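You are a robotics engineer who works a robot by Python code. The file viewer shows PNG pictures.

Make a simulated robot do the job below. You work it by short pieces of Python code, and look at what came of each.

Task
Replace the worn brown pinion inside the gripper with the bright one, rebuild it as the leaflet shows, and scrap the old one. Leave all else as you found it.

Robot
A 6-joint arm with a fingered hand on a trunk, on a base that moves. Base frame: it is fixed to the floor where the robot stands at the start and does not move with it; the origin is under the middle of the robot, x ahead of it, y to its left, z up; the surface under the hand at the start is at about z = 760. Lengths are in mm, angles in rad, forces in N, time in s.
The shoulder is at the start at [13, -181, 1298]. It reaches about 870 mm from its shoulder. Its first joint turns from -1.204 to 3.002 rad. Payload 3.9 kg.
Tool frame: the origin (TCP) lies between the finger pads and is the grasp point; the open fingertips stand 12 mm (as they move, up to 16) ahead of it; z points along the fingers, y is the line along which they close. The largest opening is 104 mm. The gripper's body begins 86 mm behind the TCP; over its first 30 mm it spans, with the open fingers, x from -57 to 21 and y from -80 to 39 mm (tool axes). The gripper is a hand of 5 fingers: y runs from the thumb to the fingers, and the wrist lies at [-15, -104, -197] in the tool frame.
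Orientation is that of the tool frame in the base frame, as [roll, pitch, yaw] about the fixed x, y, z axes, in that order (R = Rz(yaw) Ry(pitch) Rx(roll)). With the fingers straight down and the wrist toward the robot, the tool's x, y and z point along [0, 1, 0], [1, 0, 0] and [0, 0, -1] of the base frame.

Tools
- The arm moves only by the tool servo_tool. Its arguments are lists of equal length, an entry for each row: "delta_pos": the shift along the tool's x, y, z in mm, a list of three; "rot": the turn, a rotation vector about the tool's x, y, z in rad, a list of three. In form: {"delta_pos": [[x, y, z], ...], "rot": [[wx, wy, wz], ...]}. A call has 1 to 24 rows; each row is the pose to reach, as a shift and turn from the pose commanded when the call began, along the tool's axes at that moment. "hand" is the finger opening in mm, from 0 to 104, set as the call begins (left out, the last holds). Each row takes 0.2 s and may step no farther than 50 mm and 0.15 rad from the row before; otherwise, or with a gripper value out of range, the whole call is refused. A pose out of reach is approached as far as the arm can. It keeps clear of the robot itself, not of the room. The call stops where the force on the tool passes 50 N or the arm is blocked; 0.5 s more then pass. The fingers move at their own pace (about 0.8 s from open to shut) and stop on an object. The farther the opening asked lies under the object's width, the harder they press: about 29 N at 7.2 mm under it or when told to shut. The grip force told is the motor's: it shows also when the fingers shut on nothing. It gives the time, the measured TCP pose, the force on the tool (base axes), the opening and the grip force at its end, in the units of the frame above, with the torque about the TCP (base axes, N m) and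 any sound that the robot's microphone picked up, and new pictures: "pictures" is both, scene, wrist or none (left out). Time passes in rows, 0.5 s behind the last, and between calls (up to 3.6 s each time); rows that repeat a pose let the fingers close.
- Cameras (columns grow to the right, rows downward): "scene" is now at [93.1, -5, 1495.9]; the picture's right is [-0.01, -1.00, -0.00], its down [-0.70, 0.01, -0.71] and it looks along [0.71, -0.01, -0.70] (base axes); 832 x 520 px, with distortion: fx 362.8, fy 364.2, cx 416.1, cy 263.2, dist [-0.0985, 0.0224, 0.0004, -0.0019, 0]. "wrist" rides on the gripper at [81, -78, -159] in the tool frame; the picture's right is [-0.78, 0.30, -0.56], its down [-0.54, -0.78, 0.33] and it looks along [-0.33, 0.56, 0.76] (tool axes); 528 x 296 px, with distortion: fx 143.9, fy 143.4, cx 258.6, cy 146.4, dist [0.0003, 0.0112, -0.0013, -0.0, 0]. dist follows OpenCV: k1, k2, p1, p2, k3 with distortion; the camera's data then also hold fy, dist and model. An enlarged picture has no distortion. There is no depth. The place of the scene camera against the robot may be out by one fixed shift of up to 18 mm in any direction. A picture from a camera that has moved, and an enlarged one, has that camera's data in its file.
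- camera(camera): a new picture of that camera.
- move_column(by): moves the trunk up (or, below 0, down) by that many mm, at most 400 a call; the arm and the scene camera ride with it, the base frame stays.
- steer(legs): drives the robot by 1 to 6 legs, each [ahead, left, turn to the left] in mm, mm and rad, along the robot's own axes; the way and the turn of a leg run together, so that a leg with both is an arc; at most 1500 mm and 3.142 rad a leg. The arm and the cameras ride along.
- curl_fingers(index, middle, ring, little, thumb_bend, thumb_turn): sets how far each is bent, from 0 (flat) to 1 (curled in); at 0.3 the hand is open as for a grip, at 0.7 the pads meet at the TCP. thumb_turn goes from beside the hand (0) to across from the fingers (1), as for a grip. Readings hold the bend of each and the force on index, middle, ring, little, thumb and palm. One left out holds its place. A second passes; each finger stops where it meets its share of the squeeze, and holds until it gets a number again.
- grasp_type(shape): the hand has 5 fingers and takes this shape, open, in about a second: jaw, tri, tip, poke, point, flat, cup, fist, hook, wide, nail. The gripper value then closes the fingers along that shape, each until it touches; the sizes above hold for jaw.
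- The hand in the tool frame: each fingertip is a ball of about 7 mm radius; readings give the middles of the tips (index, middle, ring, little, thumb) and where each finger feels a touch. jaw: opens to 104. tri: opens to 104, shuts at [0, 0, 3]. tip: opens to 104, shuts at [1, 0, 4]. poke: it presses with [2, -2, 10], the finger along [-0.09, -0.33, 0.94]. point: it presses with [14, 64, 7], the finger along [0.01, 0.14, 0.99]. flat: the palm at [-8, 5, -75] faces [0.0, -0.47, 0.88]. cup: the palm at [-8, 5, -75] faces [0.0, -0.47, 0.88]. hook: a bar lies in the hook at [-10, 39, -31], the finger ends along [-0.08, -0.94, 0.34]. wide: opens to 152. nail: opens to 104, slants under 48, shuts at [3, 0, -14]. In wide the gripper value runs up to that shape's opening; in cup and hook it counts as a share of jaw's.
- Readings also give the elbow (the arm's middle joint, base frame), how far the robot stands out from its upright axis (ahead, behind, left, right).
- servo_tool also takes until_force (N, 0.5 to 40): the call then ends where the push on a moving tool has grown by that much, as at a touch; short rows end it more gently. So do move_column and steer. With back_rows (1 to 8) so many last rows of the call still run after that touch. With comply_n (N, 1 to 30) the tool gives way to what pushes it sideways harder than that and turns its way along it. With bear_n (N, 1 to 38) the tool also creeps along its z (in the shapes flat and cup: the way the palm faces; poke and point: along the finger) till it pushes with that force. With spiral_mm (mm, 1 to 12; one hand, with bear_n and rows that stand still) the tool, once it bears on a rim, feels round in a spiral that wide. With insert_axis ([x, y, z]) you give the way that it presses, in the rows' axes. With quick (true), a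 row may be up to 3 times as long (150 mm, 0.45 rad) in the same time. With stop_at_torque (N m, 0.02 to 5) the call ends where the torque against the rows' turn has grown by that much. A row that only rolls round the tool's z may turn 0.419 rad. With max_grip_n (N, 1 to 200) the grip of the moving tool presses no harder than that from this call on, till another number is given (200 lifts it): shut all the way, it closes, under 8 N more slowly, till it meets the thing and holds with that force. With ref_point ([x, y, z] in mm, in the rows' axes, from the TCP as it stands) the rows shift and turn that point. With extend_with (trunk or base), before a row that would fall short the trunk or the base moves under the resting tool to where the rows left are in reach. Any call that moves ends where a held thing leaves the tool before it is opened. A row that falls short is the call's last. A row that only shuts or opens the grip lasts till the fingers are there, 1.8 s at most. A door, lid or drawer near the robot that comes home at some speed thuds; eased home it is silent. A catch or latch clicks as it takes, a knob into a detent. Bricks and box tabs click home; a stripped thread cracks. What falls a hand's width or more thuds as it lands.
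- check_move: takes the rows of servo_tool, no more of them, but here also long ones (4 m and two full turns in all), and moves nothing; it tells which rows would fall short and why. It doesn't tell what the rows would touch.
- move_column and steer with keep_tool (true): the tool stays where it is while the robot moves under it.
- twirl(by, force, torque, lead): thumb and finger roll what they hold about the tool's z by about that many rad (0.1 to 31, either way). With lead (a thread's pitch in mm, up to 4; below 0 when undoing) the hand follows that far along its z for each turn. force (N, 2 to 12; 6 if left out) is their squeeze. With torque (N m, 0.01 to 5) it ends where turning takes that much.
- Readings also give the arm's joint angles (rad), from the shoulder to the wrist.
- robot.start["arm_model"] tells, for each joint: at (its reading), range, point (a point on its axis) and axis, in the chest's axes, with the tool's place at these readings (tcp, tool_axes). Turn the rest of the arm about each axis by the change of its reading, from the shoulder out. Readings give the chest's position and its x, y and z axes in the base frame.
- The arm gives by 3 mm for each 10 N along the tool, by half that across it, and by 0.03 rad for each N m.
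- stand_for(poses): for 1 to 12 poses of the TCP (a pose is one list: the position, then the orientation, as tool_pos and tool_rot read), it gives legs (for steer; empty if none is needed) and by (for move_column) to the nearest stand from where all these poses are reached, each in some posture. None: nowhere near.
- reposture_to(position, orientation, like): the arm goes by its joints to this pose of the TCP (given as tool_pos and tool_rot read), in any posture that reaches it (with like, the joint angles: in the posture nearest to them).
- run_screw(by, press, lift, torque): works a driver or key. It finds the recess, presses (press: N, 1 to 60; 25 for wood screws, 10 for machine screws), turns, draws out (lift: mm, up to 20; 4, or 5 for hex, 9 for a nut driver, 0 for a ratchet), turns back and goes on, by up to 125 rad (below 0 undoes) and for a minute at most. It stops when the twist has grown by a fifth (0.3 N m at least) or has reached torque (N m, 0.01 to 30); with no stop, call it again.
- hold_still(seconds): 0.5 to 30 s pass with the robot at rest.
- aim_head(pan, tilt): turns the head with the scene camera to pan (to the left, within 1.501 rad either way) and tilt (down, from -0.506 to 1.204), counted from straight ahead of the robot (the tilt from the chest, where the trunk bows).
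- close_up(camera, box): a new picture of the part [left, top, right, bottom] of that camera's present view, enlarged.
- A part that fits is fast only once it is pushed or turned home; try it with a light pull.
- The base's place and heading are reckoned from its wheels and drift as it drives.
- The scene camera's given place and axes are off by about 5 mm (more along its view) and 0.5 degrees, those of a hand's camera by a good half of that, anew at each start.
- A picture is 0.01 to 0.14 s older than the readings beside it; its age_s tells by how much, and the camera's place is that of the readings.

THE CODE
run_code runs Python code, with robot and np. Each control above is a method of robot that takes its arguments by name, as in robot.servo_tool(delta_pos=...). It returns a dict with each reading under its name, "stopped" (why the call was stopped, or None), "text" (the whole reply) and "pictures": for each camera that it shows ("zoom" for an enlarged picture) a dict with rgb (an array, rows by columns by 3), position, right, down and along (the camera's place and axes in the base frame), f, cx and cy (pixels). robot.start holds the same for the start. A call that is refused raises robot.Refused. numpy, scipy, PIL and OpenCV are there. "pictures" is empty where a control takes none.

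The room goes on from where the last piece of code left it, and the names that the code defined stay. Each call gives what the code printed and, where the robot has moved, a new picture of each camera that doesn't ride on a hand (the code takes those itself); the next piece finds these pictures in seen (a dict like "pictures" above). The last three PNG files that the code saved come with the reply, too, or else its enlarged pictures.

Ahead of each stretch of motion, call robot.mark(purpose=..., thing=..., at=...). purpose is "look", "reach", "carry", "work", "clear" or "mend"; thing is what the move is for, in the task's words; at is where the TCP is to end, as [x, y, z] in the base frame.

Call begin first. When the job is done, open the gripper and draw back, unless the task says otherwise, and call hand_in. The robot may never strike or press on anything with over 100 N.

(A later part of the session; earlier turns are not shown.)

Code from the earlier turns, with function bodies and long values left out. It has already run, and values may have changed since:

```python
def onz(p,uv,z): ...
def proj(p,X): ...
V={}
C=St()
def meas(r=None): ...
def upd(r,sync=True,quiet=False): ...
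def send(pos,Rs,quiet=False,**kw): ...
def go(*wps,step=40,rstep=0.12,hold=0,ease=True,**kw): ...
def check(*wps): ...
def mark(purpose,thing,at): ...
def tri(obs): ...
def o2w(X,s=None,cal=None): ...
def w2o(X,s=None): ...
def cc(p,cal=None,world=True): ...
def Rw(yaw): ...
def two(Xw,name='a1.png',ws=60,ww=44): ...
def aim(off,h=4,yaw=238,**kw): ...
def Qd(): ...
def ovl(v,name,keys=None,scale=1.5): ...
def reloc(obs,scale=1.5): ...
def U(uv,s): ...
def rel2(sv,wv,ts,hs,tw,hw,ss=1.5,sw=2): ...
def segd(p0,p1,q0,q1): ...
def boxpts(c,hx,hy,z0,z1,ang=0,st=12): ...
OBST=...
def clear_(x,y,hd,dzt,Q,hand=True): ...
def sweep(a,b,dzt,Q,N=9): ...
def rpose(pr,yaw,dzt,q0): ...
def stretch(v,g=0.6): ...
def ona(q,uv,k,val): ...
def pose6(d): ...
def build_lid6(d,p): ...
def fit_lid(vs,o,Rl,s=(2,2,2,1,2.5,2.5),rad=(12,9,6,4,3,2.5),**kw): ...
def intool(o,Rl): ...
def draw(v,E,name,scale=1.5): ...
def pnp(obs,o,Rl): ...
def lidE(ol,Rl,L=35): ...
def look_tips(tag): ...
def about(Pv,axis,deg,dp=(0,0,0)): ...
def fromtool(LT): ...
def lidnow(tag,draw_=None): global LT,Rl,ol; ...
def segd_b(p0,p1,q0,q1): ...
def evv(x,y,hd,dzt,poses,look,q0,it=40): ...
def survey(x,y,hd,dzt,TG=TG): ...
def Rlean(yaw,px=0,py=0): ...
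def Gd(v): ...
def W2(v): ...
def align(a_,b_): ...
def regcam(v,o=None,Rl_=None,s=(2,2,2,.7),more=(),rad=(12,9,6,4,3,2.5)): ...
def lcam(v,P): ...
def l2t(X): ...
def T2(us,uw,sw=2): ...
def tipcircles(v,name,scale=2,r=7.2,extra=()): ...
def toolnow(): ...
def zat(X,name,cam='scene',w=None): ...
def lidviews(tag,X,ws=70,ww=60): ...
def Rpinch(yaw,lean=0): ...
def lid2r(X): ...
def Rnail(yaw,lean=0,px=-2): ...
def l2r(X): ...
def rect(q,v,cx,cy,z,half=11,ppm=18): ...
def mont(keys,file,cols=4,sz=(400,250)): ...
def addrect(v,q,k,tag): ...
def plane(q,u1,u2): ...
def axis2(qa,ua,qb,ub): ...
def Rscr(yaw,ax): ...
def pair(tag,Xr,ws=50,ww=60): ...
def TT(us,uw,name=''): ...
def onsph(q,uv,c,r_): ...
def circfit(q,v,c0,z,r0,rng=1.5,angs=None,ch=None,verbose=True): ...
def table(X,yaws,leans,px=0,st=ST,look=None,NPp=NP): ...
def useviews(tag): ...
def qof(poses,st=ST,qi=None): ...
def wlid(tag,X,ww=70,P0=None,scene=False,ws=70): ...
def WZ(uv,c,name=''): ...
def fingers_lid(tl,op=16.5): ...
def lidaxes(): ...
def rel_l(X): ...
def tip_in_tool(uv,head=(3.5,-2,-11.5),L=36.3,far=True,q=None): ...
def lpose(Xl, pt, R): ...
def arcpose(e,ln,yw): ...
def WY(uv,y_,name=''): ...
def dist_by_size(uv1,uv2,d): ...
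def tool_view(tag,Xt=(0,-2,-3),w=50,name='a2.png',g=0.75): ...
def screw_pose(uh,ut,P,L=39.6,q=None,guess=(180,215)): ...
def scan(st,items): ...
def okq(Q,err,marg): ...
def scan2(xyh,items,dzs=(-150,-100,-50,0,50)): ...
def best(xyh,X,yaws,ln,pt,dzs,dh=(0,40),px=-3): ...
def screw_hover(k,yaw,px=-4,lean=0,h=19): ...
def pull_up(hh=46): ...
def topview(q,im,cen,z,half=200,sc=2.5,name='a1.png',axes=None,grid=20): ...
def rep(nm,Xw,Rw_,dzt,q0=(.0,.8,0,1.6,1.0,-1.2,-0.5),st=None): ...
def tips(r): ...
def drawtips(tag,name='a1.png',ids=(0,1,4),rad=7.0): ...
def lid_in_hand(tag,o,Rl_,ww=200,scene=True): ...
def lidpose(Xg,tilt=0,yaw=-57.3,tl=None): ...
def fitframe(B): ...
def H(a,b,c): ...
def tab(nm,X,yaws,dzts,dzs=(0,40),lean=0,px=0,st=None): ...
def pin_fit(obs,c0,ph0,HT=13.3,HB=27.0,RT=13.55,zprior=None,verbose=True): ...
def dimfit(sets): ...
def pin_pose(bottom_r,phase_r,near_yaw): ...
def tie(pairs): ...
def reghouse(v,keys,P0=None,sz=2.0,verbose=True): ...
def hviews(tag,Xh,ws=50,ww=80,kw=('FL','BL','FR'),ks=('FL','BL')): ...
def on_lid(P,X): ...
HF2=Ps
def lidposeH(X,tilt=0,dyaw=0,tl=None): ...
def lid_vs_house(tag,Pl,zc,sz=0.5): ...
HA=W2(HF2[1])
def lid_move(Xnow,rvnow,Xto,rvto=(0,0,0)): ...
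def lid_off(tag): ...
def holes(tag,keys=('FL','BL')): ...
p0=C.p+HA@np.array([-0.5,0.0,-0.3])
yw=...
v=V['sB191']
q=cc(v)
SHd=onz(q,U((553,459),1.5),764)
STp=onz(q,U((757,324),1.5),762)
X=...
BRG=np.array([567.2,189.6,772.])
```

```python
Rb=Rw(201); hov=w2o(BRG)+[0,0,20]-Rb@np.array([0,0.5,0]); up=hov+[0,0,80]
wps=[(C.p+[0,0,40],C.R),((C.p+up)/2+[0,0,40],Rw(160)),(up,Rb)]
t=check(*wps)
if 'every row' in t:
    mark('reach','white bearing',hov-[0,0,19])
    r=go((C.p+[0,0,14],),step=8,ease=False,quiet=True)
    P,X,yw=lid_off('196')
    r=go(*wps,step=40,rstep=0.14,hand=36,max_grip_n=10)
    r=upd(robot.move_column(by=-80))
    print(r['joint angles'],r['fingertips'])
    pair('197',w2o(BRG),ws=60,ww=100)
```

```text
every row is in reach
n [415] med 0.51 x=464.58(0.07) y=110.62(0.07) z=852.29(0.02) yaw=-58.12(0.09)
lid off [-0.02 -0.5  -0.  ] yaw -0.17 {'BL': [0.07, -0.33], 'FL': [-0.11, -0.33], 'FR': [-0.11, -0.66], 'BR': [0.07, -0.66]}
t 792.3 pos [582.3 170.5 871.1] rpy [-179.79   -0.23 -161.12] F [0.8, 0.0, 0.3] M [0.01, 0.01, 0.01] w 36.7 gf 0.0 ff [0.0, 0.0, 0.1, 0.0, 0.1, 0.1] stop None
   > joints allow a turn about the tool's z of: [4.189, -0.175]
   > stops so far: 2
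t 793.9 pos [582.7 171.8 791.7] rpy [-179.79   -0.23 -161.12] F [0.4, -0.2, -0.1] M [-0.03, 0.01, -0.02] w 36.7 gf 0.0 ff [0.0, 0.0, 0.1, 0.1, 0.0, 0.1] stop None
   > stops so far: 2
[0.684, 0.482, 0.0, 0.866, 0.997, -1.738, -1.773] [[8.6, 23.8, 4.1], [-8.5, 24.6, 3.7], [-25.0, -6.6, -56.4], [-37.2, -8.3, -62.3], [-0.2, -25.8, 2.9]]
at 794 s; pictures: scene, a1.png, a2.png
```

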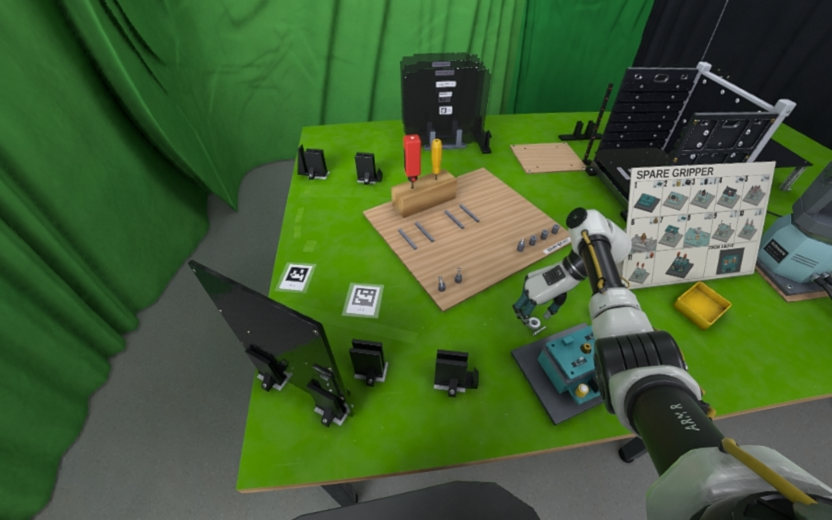

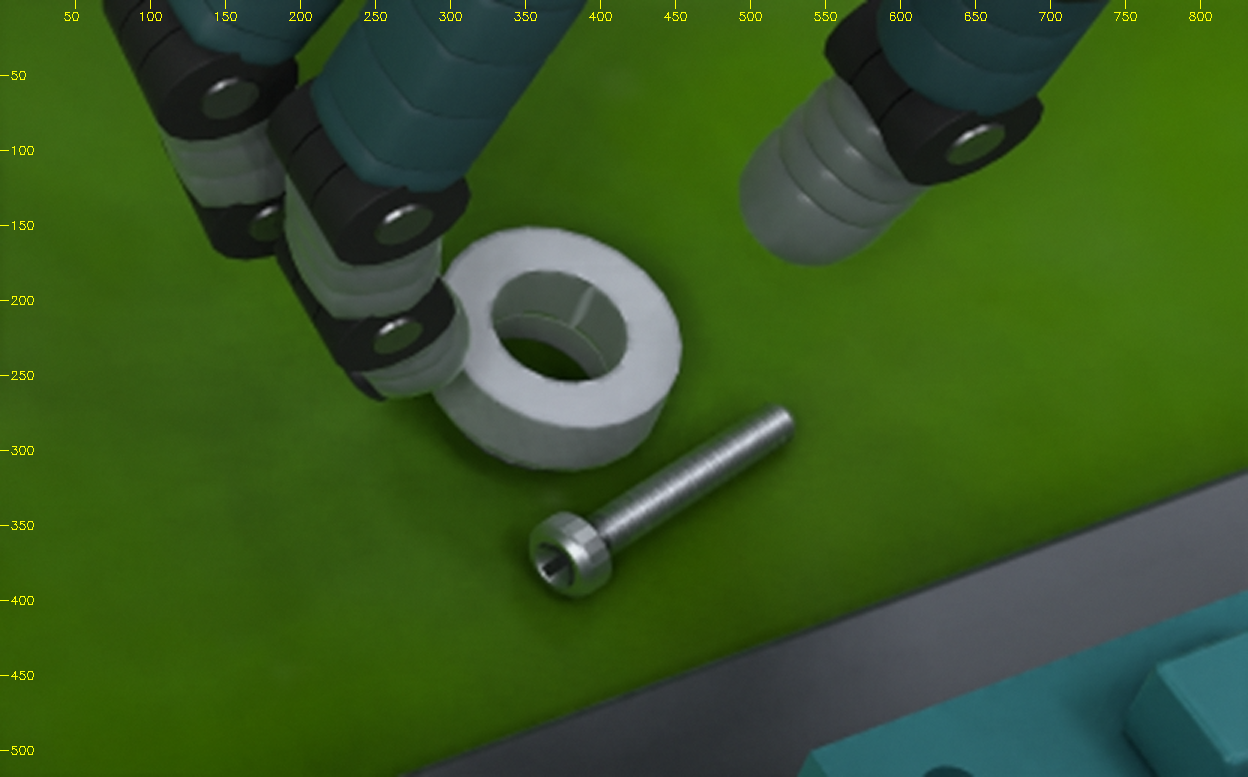

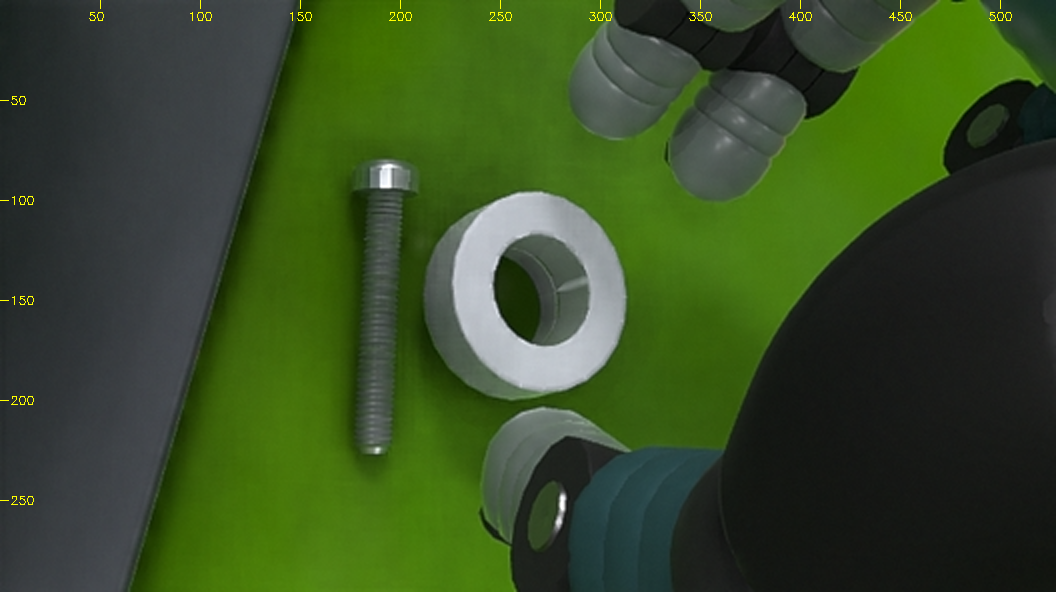

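```python
Xb=TT((560,326),(542,290),'bearing top'); Xsh=TT((571,554),(386,176),'screw head mid'); Xst=TT((780,419),(374,449),'screw tip')
cb,rb=circfit(C.qw,V['w197'],Xb,Xb[2],13.4,rng=0.8); cbi,rbi=circfit(C.qw,V['w197'],Xb,Xb[2],7.5,rng=0.8); print(l2t(cbi))
for nm,uv,rr in (('flange bottom',(425,300),13.45),('bore bottom',(541,305),7.5),('bore step',(556,305),7.5)):
    print(nm,[(dz,round(float(np.linalg.norm((onz(C.qw,U(uv,2),Xb[2]-dz)-cbi)[:2])),1)) for dz in (7,8,9,10,11,12,13,14,15)])
SCRF=(o2w(Xsh),o2w(Xst)); print(SCRF)
```

```text
bearing top [581.4 172.  774.4] tool [ 2.8 -0.1 17.6] err 0.8
screw head mid [556.7 170.3 766. ] tool [26.8  6.3 26.1] err 0.8
screw tip [581.3 144.8 762.4] tool [ 11.6 -25.7  29.8] err 0.8
centre [582.05 172.59] r 13.444 med 0.045
centre [582.08 172.63] r 7.495 med 0.039
[ 1.99  0.31 17.59]
flange bottom [(7, 14.0), (8, 13.5), (9, 13.0), (10, 12.6), (11, 12.1), (12, 11.6), (13, 11.1), (14, 10.6), (15, 10.1)]
bore bottom [(7, 3.9), (8, 4.5), (9, 5.0), (10, 5.6), (11, 6.2), (12, 6.7), (13, 7.3), (14, 7.9), (15, 8.5)]
bore step [(7, 6.3), (8, 6.9), (9, 7.5), (10, 8.0), (11, 8.6), (12, 9.2), (13, 9.8), (14, 10.4), (15, 11.1)]
(array([541.4 , 187.54, 765.99]), array([566.84, 162.94, 762.42]))
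at 794 s; pictures: none, as the robot has not moved
```

```python
d=l2t(cbi)-np.array([0.2,0.3,0.2]); pe=C.p+C.R@d
mark('reach','white bearing',pe)
r=go((pe+[0,0,6],),step=12,ease=False,quiet=True)
r=go((pe,),step=3,until_force=3,ease=False)
pair('198',w2o(BRG),ws=60,ww=100)
Xw=onz(C.qw,proj(C.qw,cbi),cbi[2]); cbi2,rbi=circfit(C.qw,V['w198'],cbi,cbi[2],7.5,rng=2.0); print(l2t(cbi2))
cs2,_=circfit(C.qs,V['s198'],cbi,cbi[2],7.5,rng=2.0); X,e=tri([(C.qs,proj(C.qs,cs2)),(C.qw,proj(C.qw,cbi2))]); print(X,l2t(X),e)
```

```text
t 795.4 pos [582.4 170.  774.3] rpy [-179.85   -0.34 -161.12] F [-0.5, 0.7, -0.5] M [0.01, 0.02, 0.0] w 36.7 gf 0.1 ff [0.0, 0.0, 0.1, 0.1, 0.0, 0.0] stop None
   > joints allow a turn about the tool's z of: [4.189, -0.175]
   > stops so far: 2
centre [581.57 170.81] r 7.517 med 0.046
[ 0.01  0.62 -0.29]
centre [580.52 171.85] r 7.507 med 0.039
[581.79 171.53 773.04] [-0.43  1.23  1.09] 0.2310141485625536
at 795 s; pictures: scene, a1.png, a2.png
```

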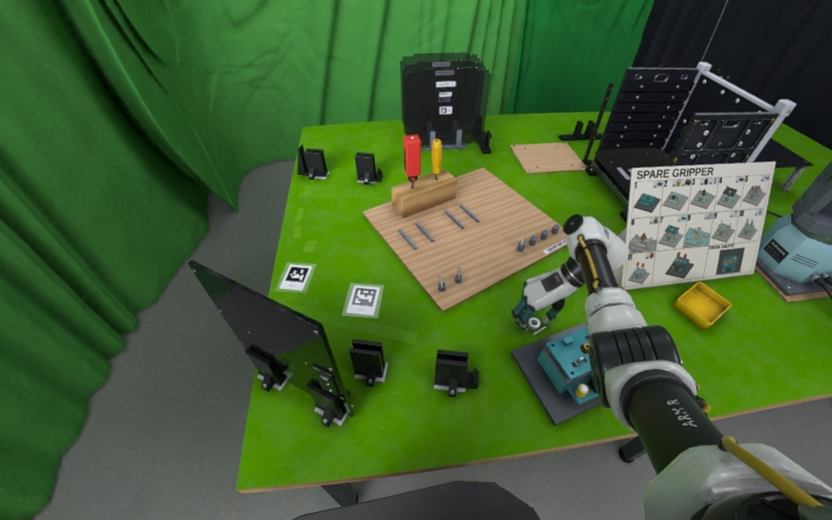

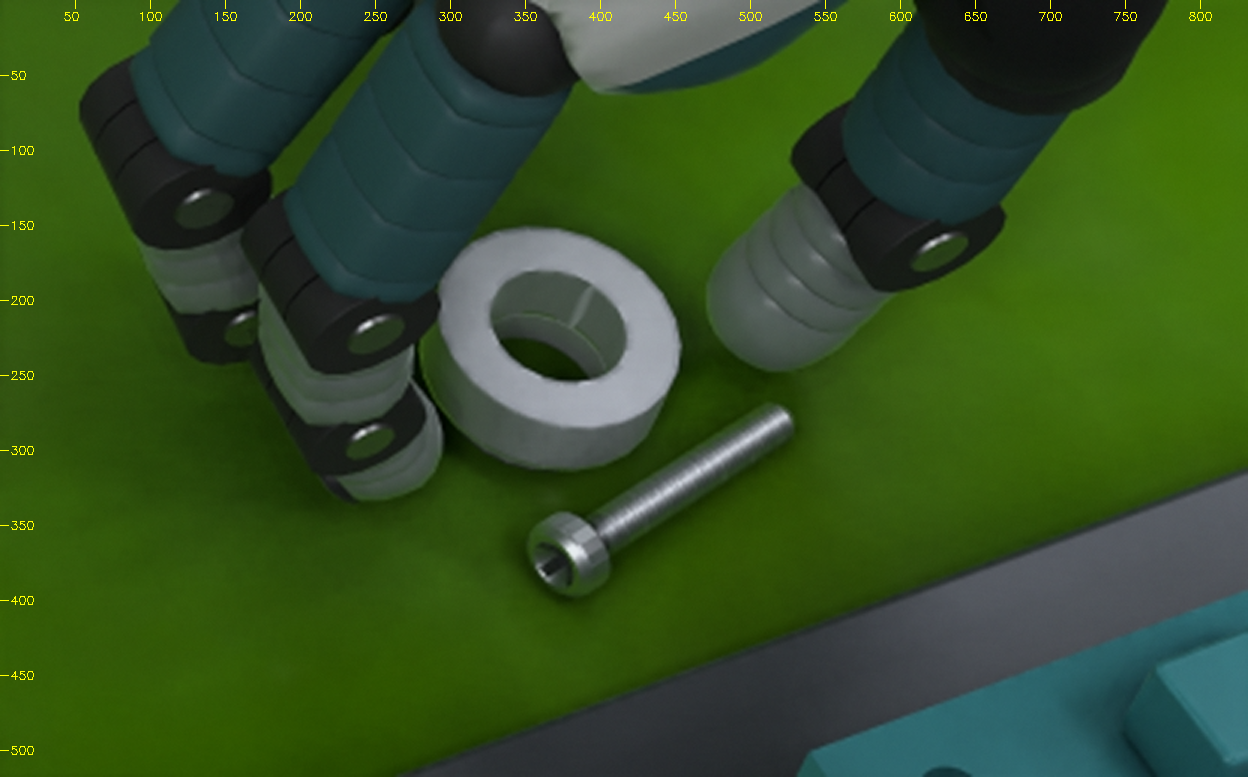

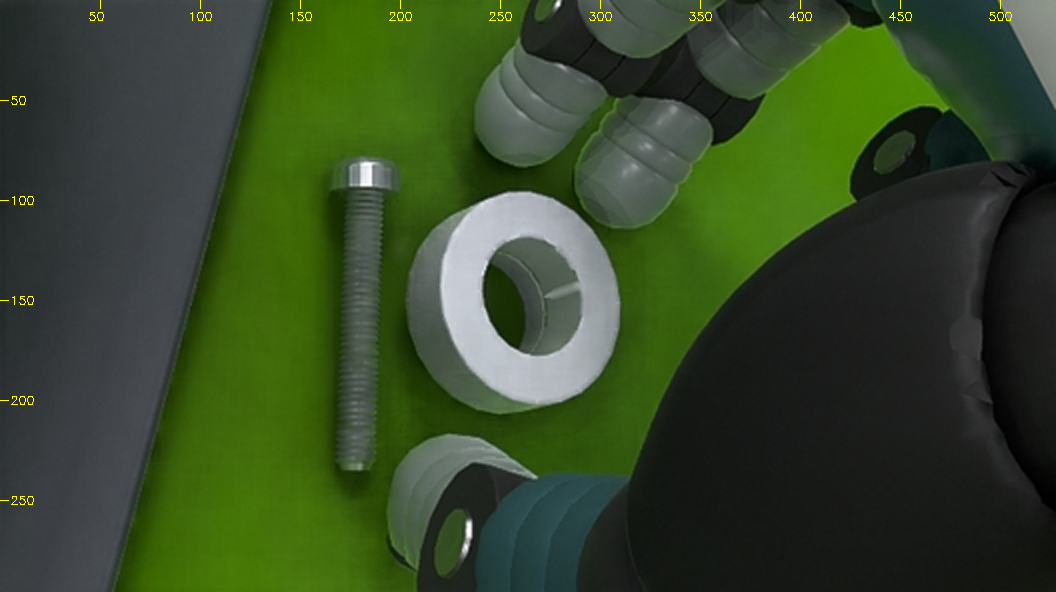

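```python
pg=C.p+C.R@np.array([-0.2,0.4,0.9])
mark('reach','white bearing',pg)
r=send([pg]*4,[C.R]*4,hand=0,max_grip_n=8)
print(r['fingertips'])
def brg_in_hand(tag,guess,ws=60,ww=100):
    p_,R_=meas(); X0=p_+R_@np.array(guess,float); pair(tag,X0,ws=ws,ww=ww); X0=C.tl[0]+C.tl[1]@np.array(guess,float)
    cw_,_=circfit(C.qw,V['w'+tag],X0,X0[2],7.5,rng=2.0); cs_,_=circfit(C.qs,V['s'+tag],X0,X0[2],7.5,rng=2.0)
    X,e=tri([(C.qs,proj(C.qs,cs_)),(C.qw,proj(C.qw,cw_))]); print('wrist only',l2t(cw_).round(2),'stereo',l2t(X).round(2),'err %.1f'%e); return X,cw_
X,cw_=brg_in_hand('199',(0,0.3,0))
ff=r['finger forces']
if min(ff[0],ff[1],ff[4])>2:
    Rh=Rw(204); tgt=w2o(H(0,-0.5,29))-Rh@np.array([0,0.4,0])
    wps=[(C.p+[0,0,14],C.R),(w2o(np.array([555,180,872.])),Rw(202)),(w2o(H(0,45,42)),Rh),(tgt+[0,0,7],Rh),(tgt,Rh)]
    check(*wps)
```

```text
t 796.7 pos [582.4 170.6 772.4] rpy [-179.79   -0.23 -161.12] F [0.8, -0.1, 0.5] M [0.01, -0.01, 0.01] w 20.3 gf 5.8 ff [3.3, 1.6, 0.0, 0.0, 5.1, 0.0] stop None
   > mean force: [0.57, -0.14, 0.3]
   > touch: [[6.9, 11.9, 4.4], [-4.8, 10.9, 3.5], -, -, [-0.5, -13.1, 3.1]]
   > joints allow a turn about the tool's z of: [4.189, -0.175]
   > stops so far: 2
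[[9.1, 16.6, 4.1], [-9.9, 15.0, 4.5], [-25.4, -6.5, -57.1], [-35.2, -7.8, -64.5], [0.2, -19.7, 3.2]]
centre [583.16 170.97] r 7.586 med 0.042
centre [583.21 169.42] r 7.555 med 0.036
wrist only [-0.32 -0.2   0.  ] stereo [ 0.71 -1.   -1.47] err 0.3
at 797 s; pictures: scene, a1.png, a2.png
```

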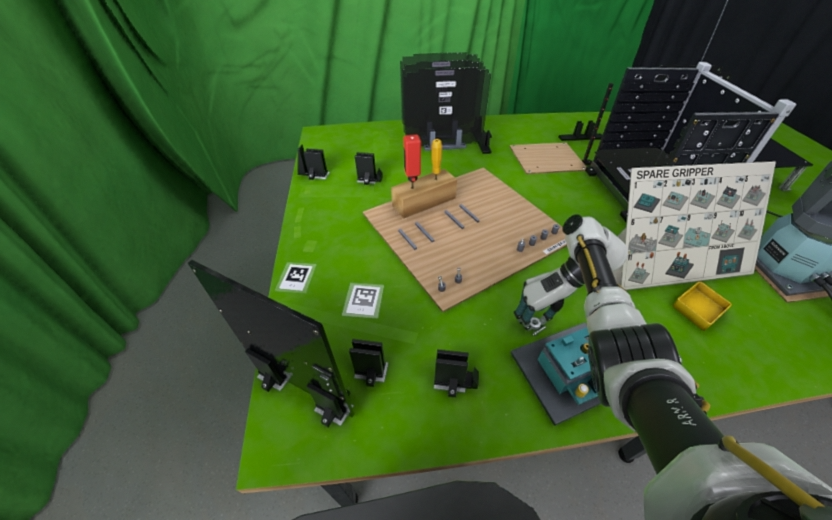

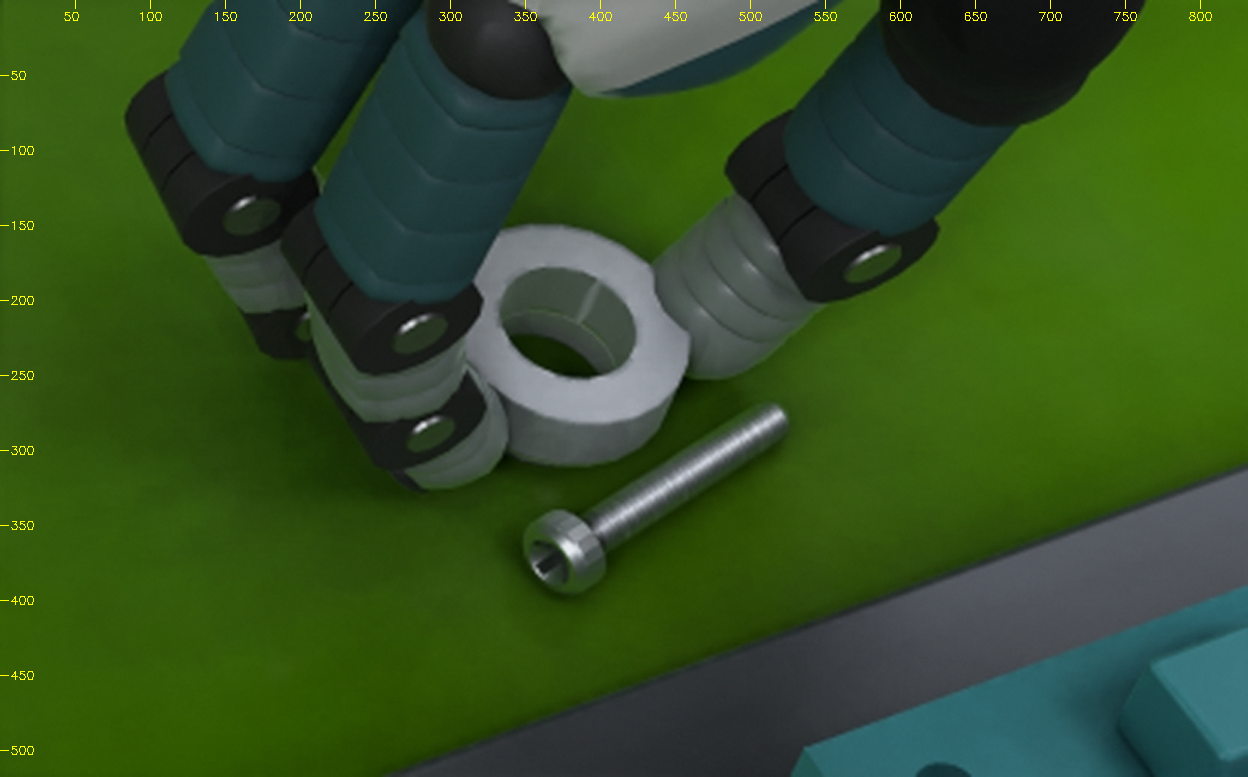

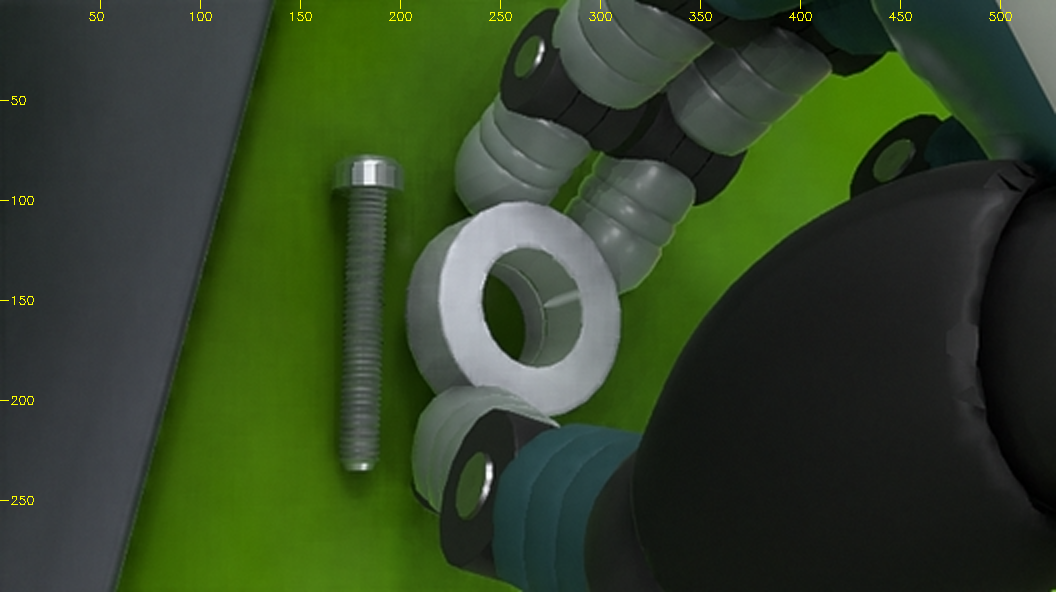

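```python
BT=np.array([0.3,-0.7,-1.0])
Rh=Rw(204); tgt=w2o(H(0,-0.5,10+13.5+5))-Rh@BT
wps=[(C.p+[0,0,18],C.R),(w2o(np.array([555,180,872.])),Rw(202)),(w2o(H(0,45,42)),Rh),(tgt+[0,0,7],Rh),(tgt,Rh)]
t=check(*wps)
if 'every row' in t:
    mark('carry','white bearing',tgt-[0,0,18])
    r=send([C.p+[0,0,1.5],C.p+[0,0,7]],[C.R]*2)
    if min(np.array(r['finger forces'])[[0,1,4]])>2:
        r=go(*wps,step=34)
        print(r['joint angles'])
        lidviews('200',H(0,0,18),ws=60,ww=100); print(C.tl[0])
```

```text
every row is in reach
t 797.7 pos [581.4 170.5 781.5] rpy [-179.79   -0.23 -161.12] F [0.0, 0.5, 0.0] M [0.0, 0.02, -0.03] w 17.8 gf 7.0 ff [3.9, 2.5, 0.0, 0.0, 6.1, 0.0] stop None
   > touch: [[7.7, 12.0, 3.4], [-5.2, 11.4, 3.6], -, -, [-0.5, -13.6, 2.8]]
   > joints allow a turn about the tool's z of: [4.189, -0.175]
   > stops so far: 2
t 800.5 pos [477.   94.7 879.6] rpy [ 179.97    0.06 -157.85] F [-0.1, -0.2, 0.5] M [0.02, 0.0, 0.01] w 18.4 gf 8.0 ff [4.5, 2.9, 0.1, 0.0, 7.3, 0.0] stop None
   > touch: [[7.6, 11.5, 4.0], [-4.7, 10.7, 2.8], -, -, [0.3, -13.6, 3.2]]
   > joints allow a turn about the tool's z of: [0.524, -0.349]
   > stops so far: 2
[0.094, 1.026, 0.0, 1.66, 1.676, -1.627, -1.449]
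n [470] med 0.34 x=464.32(0.07) y=110.43(0.08) z=852.32(0.05) yaw=-57.95(0.08)
n [436] med 0.11 x=464.02(0.12) y=112.09(0.13) z=852.92(0.40) yaw=-58.00(0.12)
[ 0.63 -0.03 27.46]
at 800 s; pictures: scene, a1.png, a2.png
```

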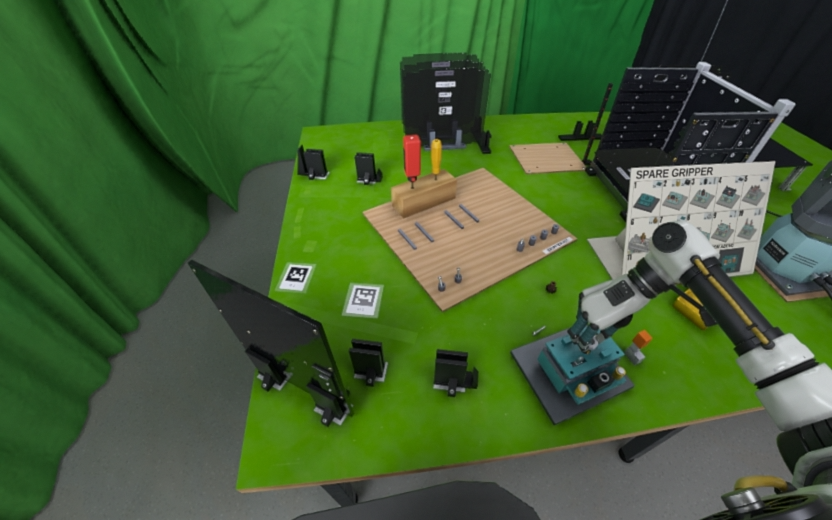

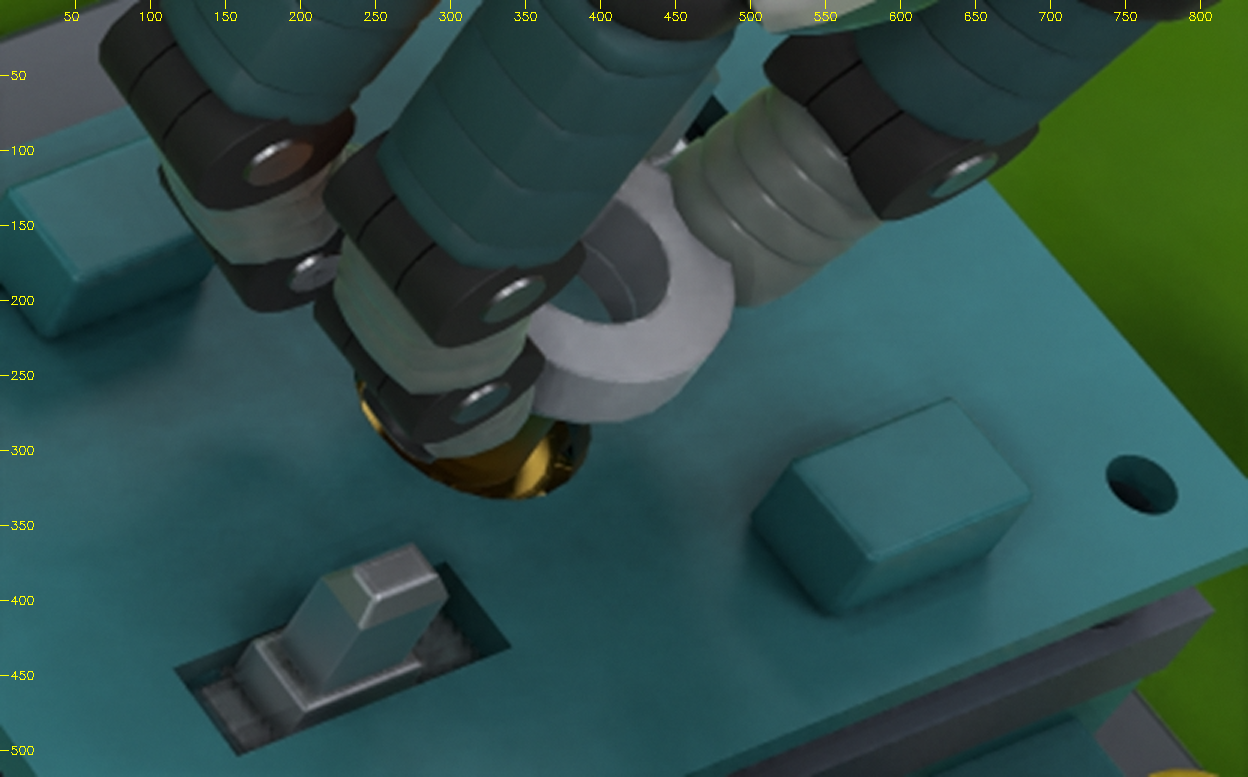

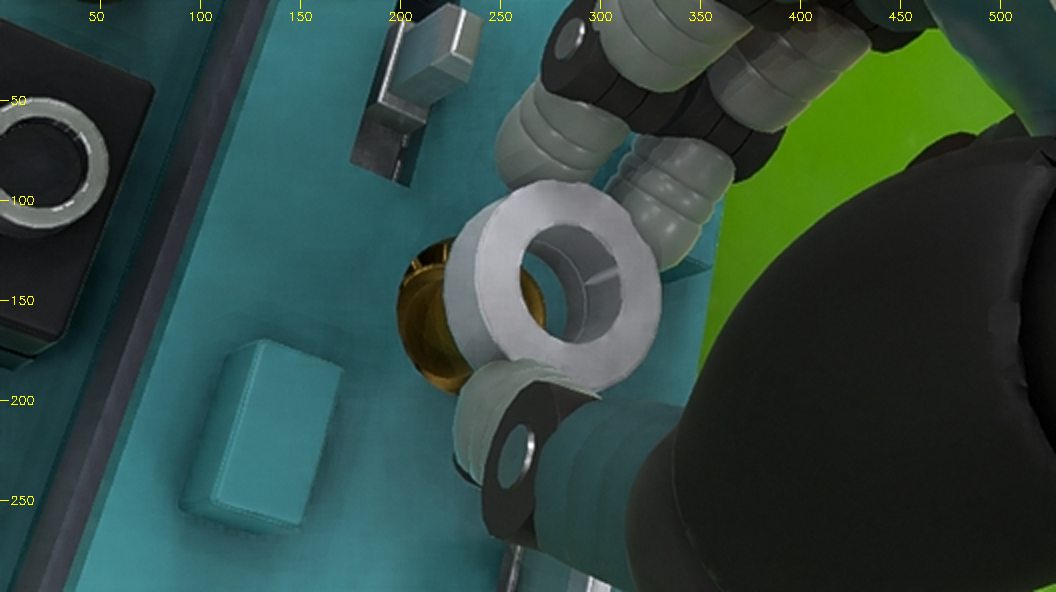

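```python
g=C.tl[0]+C.tl[1]@BT; print(g)
cw_,_=circfit(C.qw,V['w200'],g,g[2],7.5,rng=1.5); cs_,_=circfit(C.qs,V['s200'],g,g[2],7.5,rng=1.5,angs=np.arange(-130,70,4))
X,e=tri([(C.qs,proj(C.qs,cs_)),(C.qw,proj(C.qw,cw_))]); print(X,l2t(X),e)
# flange bottom rim for the tilt
cf,rf=circfit(C.qw,V['w200'],X,X[2]-8.7,13.45,rng=1.2,angs=np.arange(-140,-60,3))
ch_,_=circfit(C.qw,V['w200'],(0,0,0),10,6.9,rng=1.0,angs=np.arange(30,110,3)); print(onz(C.qw,U((545,313),2),10))
v=V['s196']; ql=lcam(v,regcam(v,HF2[0],HF2[1],s=(2,2,.02,1))); circfit(ql,v,(0,0,0),10,6.9,rng=1.2)
```

```text
[ 1.28 -0.42 28.46]
centre [ 1.33 -0.71] r 7.569 med 0.078
centre [ 0.36 -0.91] r 7.753 med 0.033
[ 1.01 -0.45 27.68] [ 0.37 -0.44 -0.22] 0.16465905008283307
centre [1.42 0.18] r 13.882 med 0.024
centre [2.41 2.88] r 4.420 med 0.124
[-0.72  6.76 10.  ]
n [415] med 0.51 x=464.58(0.07) y=110.62(0.07) z=852.29(0.02) yaw=-58.12(0.09)
centre [ 0.04 -0.24] r 6.758 med 0.102
at 800 s; pictures: none, as the robot has not moved
```

```python
La=lidaxes(); p0=C.p+La@np.array([-1.05,0.3,-2.6])
mark('carry','white bearing',p0-[0,0,14])
r=send([p0],[C.R])
def brg_lid(tag):
    lidviews(tag,H(0,0,12),ws=60,ww=100); g=C.tl[0]+C.tl[1]@np.array([0.4,-0.5,-0.3])
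    cw_,_=circfit(C.qw,V['w'+tag],g,g[2],7.5,rng=1.5); cs_,_=circfit(C.qs,V['s'+tag],g,g[2],7.5,rng=1.5,angs=np.arange(-130,70,4))
    X,e=tri([(C.qs,proj(C.qs,cs_)),(C.qw,proj(C.qw,cw_))]); print('top',X,'tool',l2t(X),'err %.2f'%e); return X
X=brg_lid('201')
```

```text
t 801.2 pos [476.5  97.4 876.5] rpy [ 179.97    0.06 -157.85] F [0.0, 0.3, -0.9] M [-0.01, -0.01, -0.02] w 18.4 gf 8.2 ff [4.5, 2.9, 0.0, 0.0, 7.2, 0.0] stop None
   > touch: [[7.0, 12.1, 3.9], [-5.2, 10.7, 4.1], -, -, [0.4, -13.5, 3.0]]
   > joints allow a turn about the tool's z of: [0.524, -0.349]
   > stops so far: 2
n [460] med 0.34 x=464.34(0.07) y=110.38(0.08) z=852.32(0.05) yaw=-57.95(0.08)
n [426] med 0.10 x=464.34(0.12) y=112.90(0.13) z=852.73(0.39) yaw=-57.95(0.12)
centre [0.04 0.43] r 7.605 med 0.092
centre [-0.    0.21] r 7.823 med 0.033
top [ 0.05  0.31 24.41] tool [ 0.31 -0.44 -0.3 ] err 0.10
at 801 s; pictures: scene, a1.png, a2.png
```

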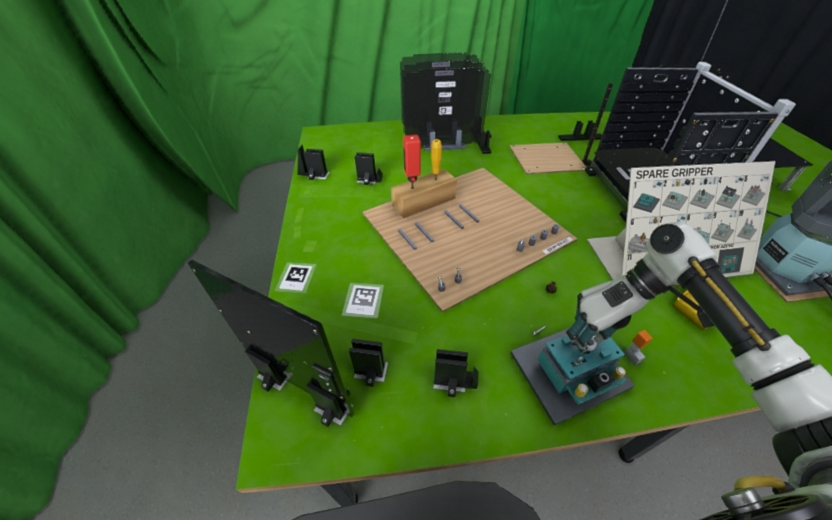

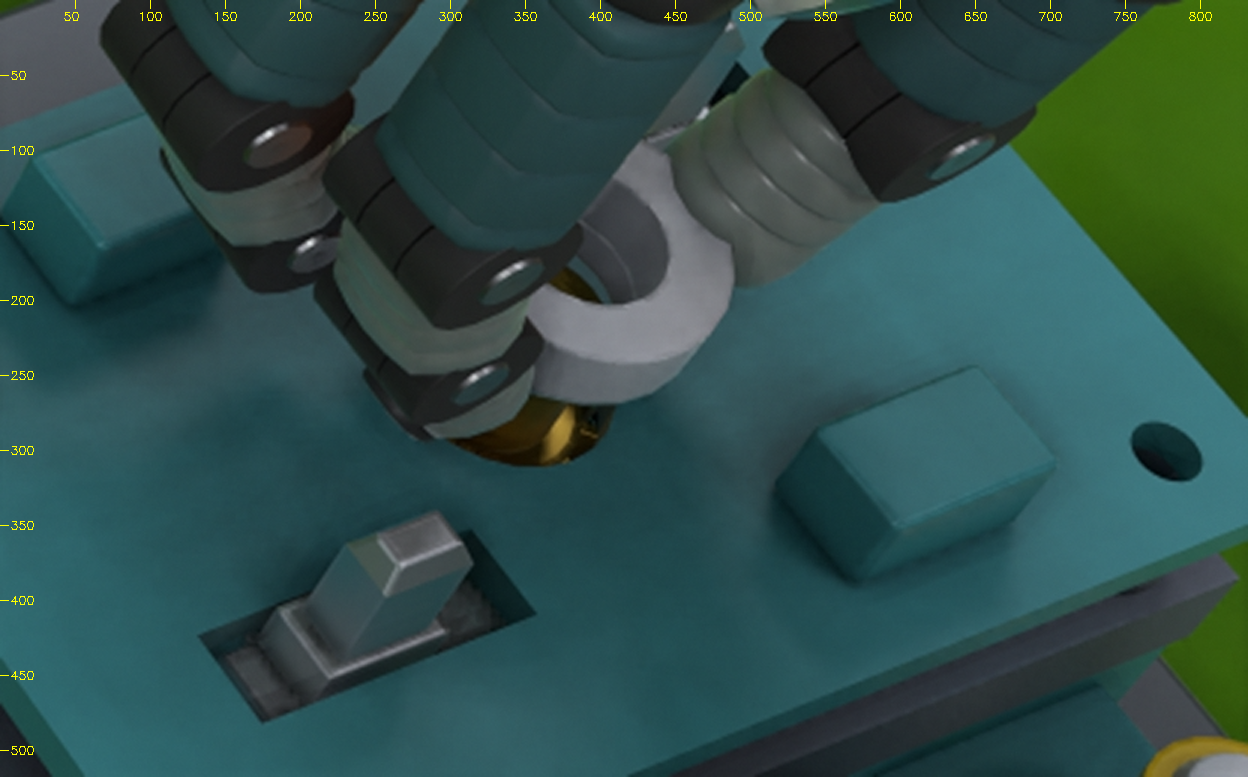

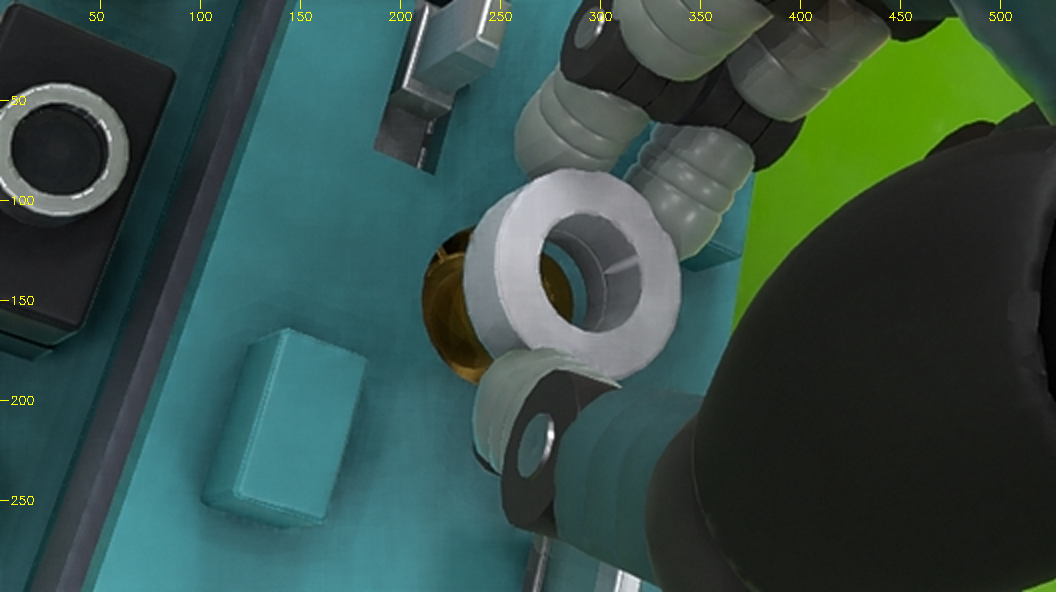

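```python
La=lidaxes(); p0=C.p+La@np.array([0,-0.7,0])
r=send([p0+[0,0,-z] for z in (0.8,2.5,5,8,10.5,12.5,14)],[C.R]*7,until_force=3)
X=brg_lid('202')
```

```text
t 803.2 pos [474.8  96.1 865.7] rpy [ 179.97   -0.06 -157.85] F [0.1, -0.2, 1.7] M [0.01, 0.02, 0.02] w 18.5 gf 7.8 ff [6.0, 2.8, 0.0, 0.0, 7.2, 0.0] stop stopped in row 7: the force on the tool changed by as much as was asked; the commanded pose now lies on the row's line, as far along as the tool got
   > touch: [[6.9, 12.4, 6.1], [-5.6, 11.2, 3.1], -, -, [-0.1, -13.1, 2.3]]
   > joints allow a turn about the tool's z of: [0.698, -0.349]
   > stops so far: 2
   > stopped in row 7: the force on the tool changed by as much as was asked; the commanded pose now lies on the row's line, as far along as the tool got
n [443] med 0.32 x=464.28(0.07) y=110.44(0.08) z=852.33(0.05) yaw=-57.95(0.08)
n [380] med 0.16 x=464.83(0.13) y=111.59(0.14) z=852.37(0.38) yaw=-58.03(0.13)
centre [ 0.59 -0.11] r 7.606 med 0.075
centre [ 0.58 -0.31] r 7.855 med 0.026
top [ 0.6  -0.23 12.45] tool [ 0.27 -0.57 -0.33] err 0.09
at 803 s; pictures: scene, a1.png, a2.png
```

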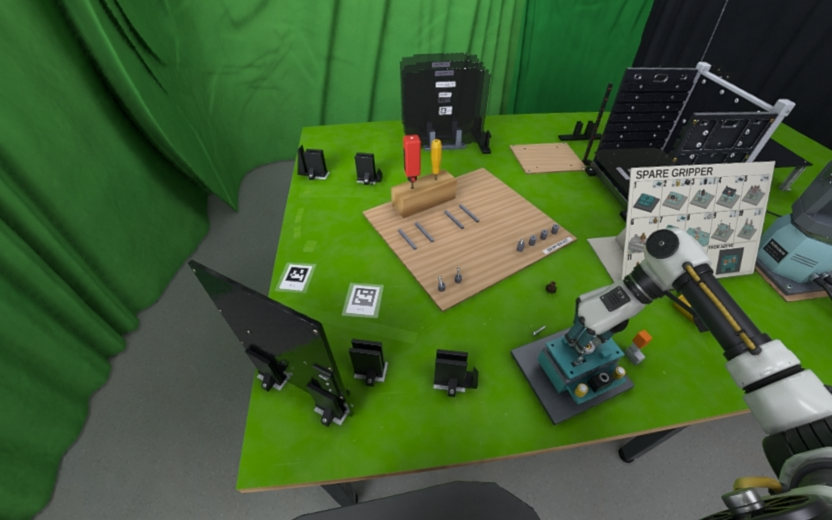

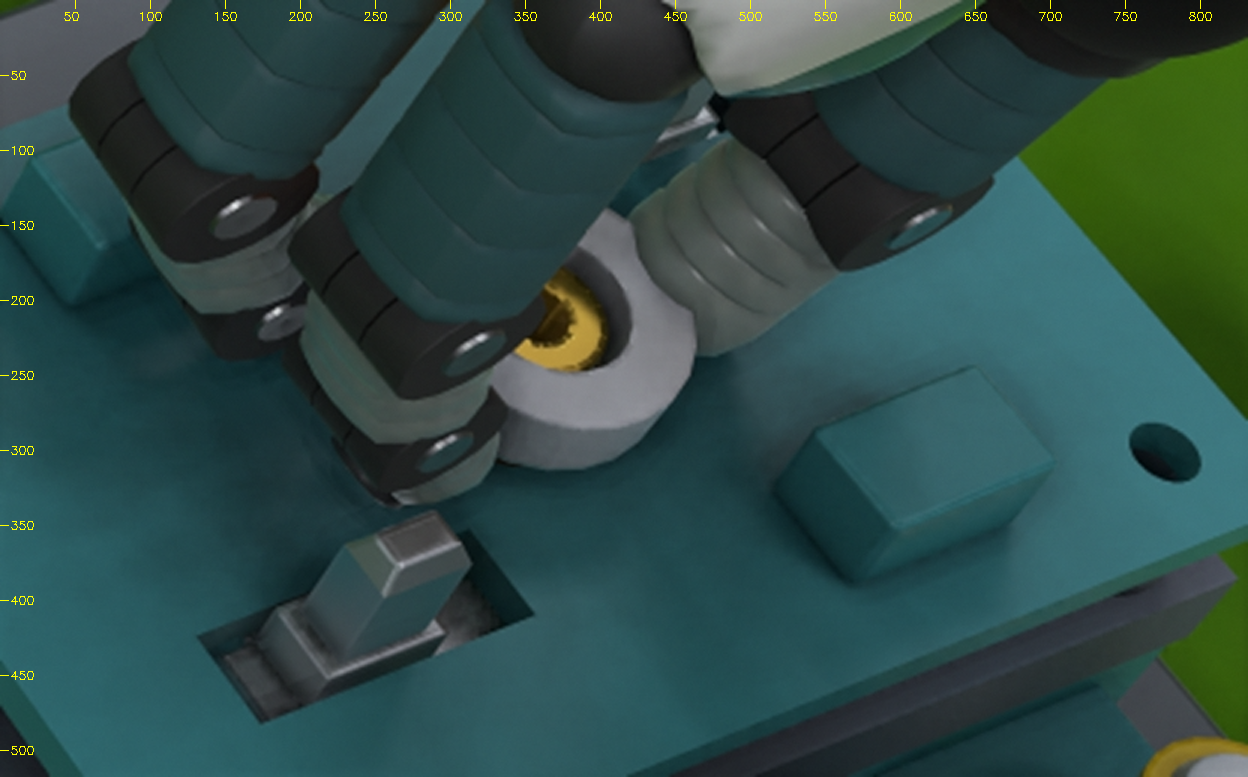

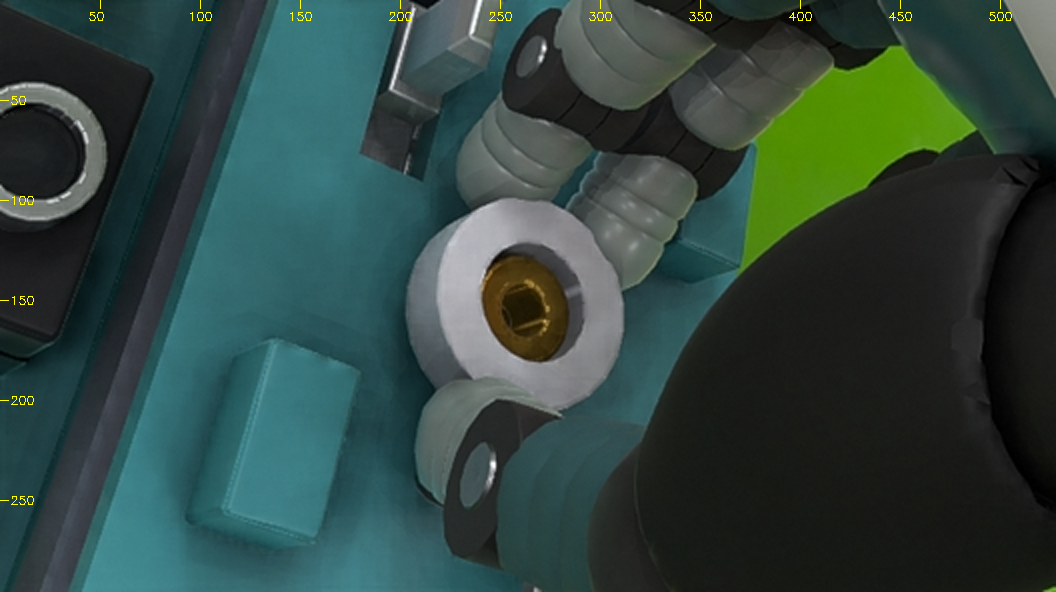

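```python
mark('clear','white bearing',C.p+[0,0,8])
p0=C.p+[0,0,0.8]
r=send([p0,p0,p0+[0,0,3]],[C.R]*3,hand=33)
lidviews('203',H(0,0,10),ws=60,ww=100)
for z in (9,12):
    cw_,_=circfit(C.qw,V['w203'],(0,0,0),z,13.45,rng=2.0,angs=np.arange(-30,200,4)); 
ovl(V['s203'],'a1.png',keys=['x'])
```

```text
t 804.8 pos [476.1  95.7 869.5] rpy [ 179.97    0.06 -157.85] F [0.2, -0.5, 0.4] M [0.03, 0.01, 0.0] w 33.1 gf 0.1 ff [0.1, 0.1, 0.0, 0.0, 0.1, 0.1] stop None
   > joints allow a turn about the tool's z of: [0.698, -0.349]
   > stops so far: 2
n [436] med 0.30 x=464.27(0.07) y=110.46(0.08) z=852.33(0.05) yaw=-57.94(0.08)
n [414] med 0.16 x=463.70(0.13) y=112.07(0.14) z=853.01(0.38) yaw=-58.07(0.13)
centre [0.89 0.55] r 13.503 med 0.057
centre [ 2.06 -1.12] r 13.263 med 0.055
at 805 s; pictures: scene, a2.png, a1.png
```

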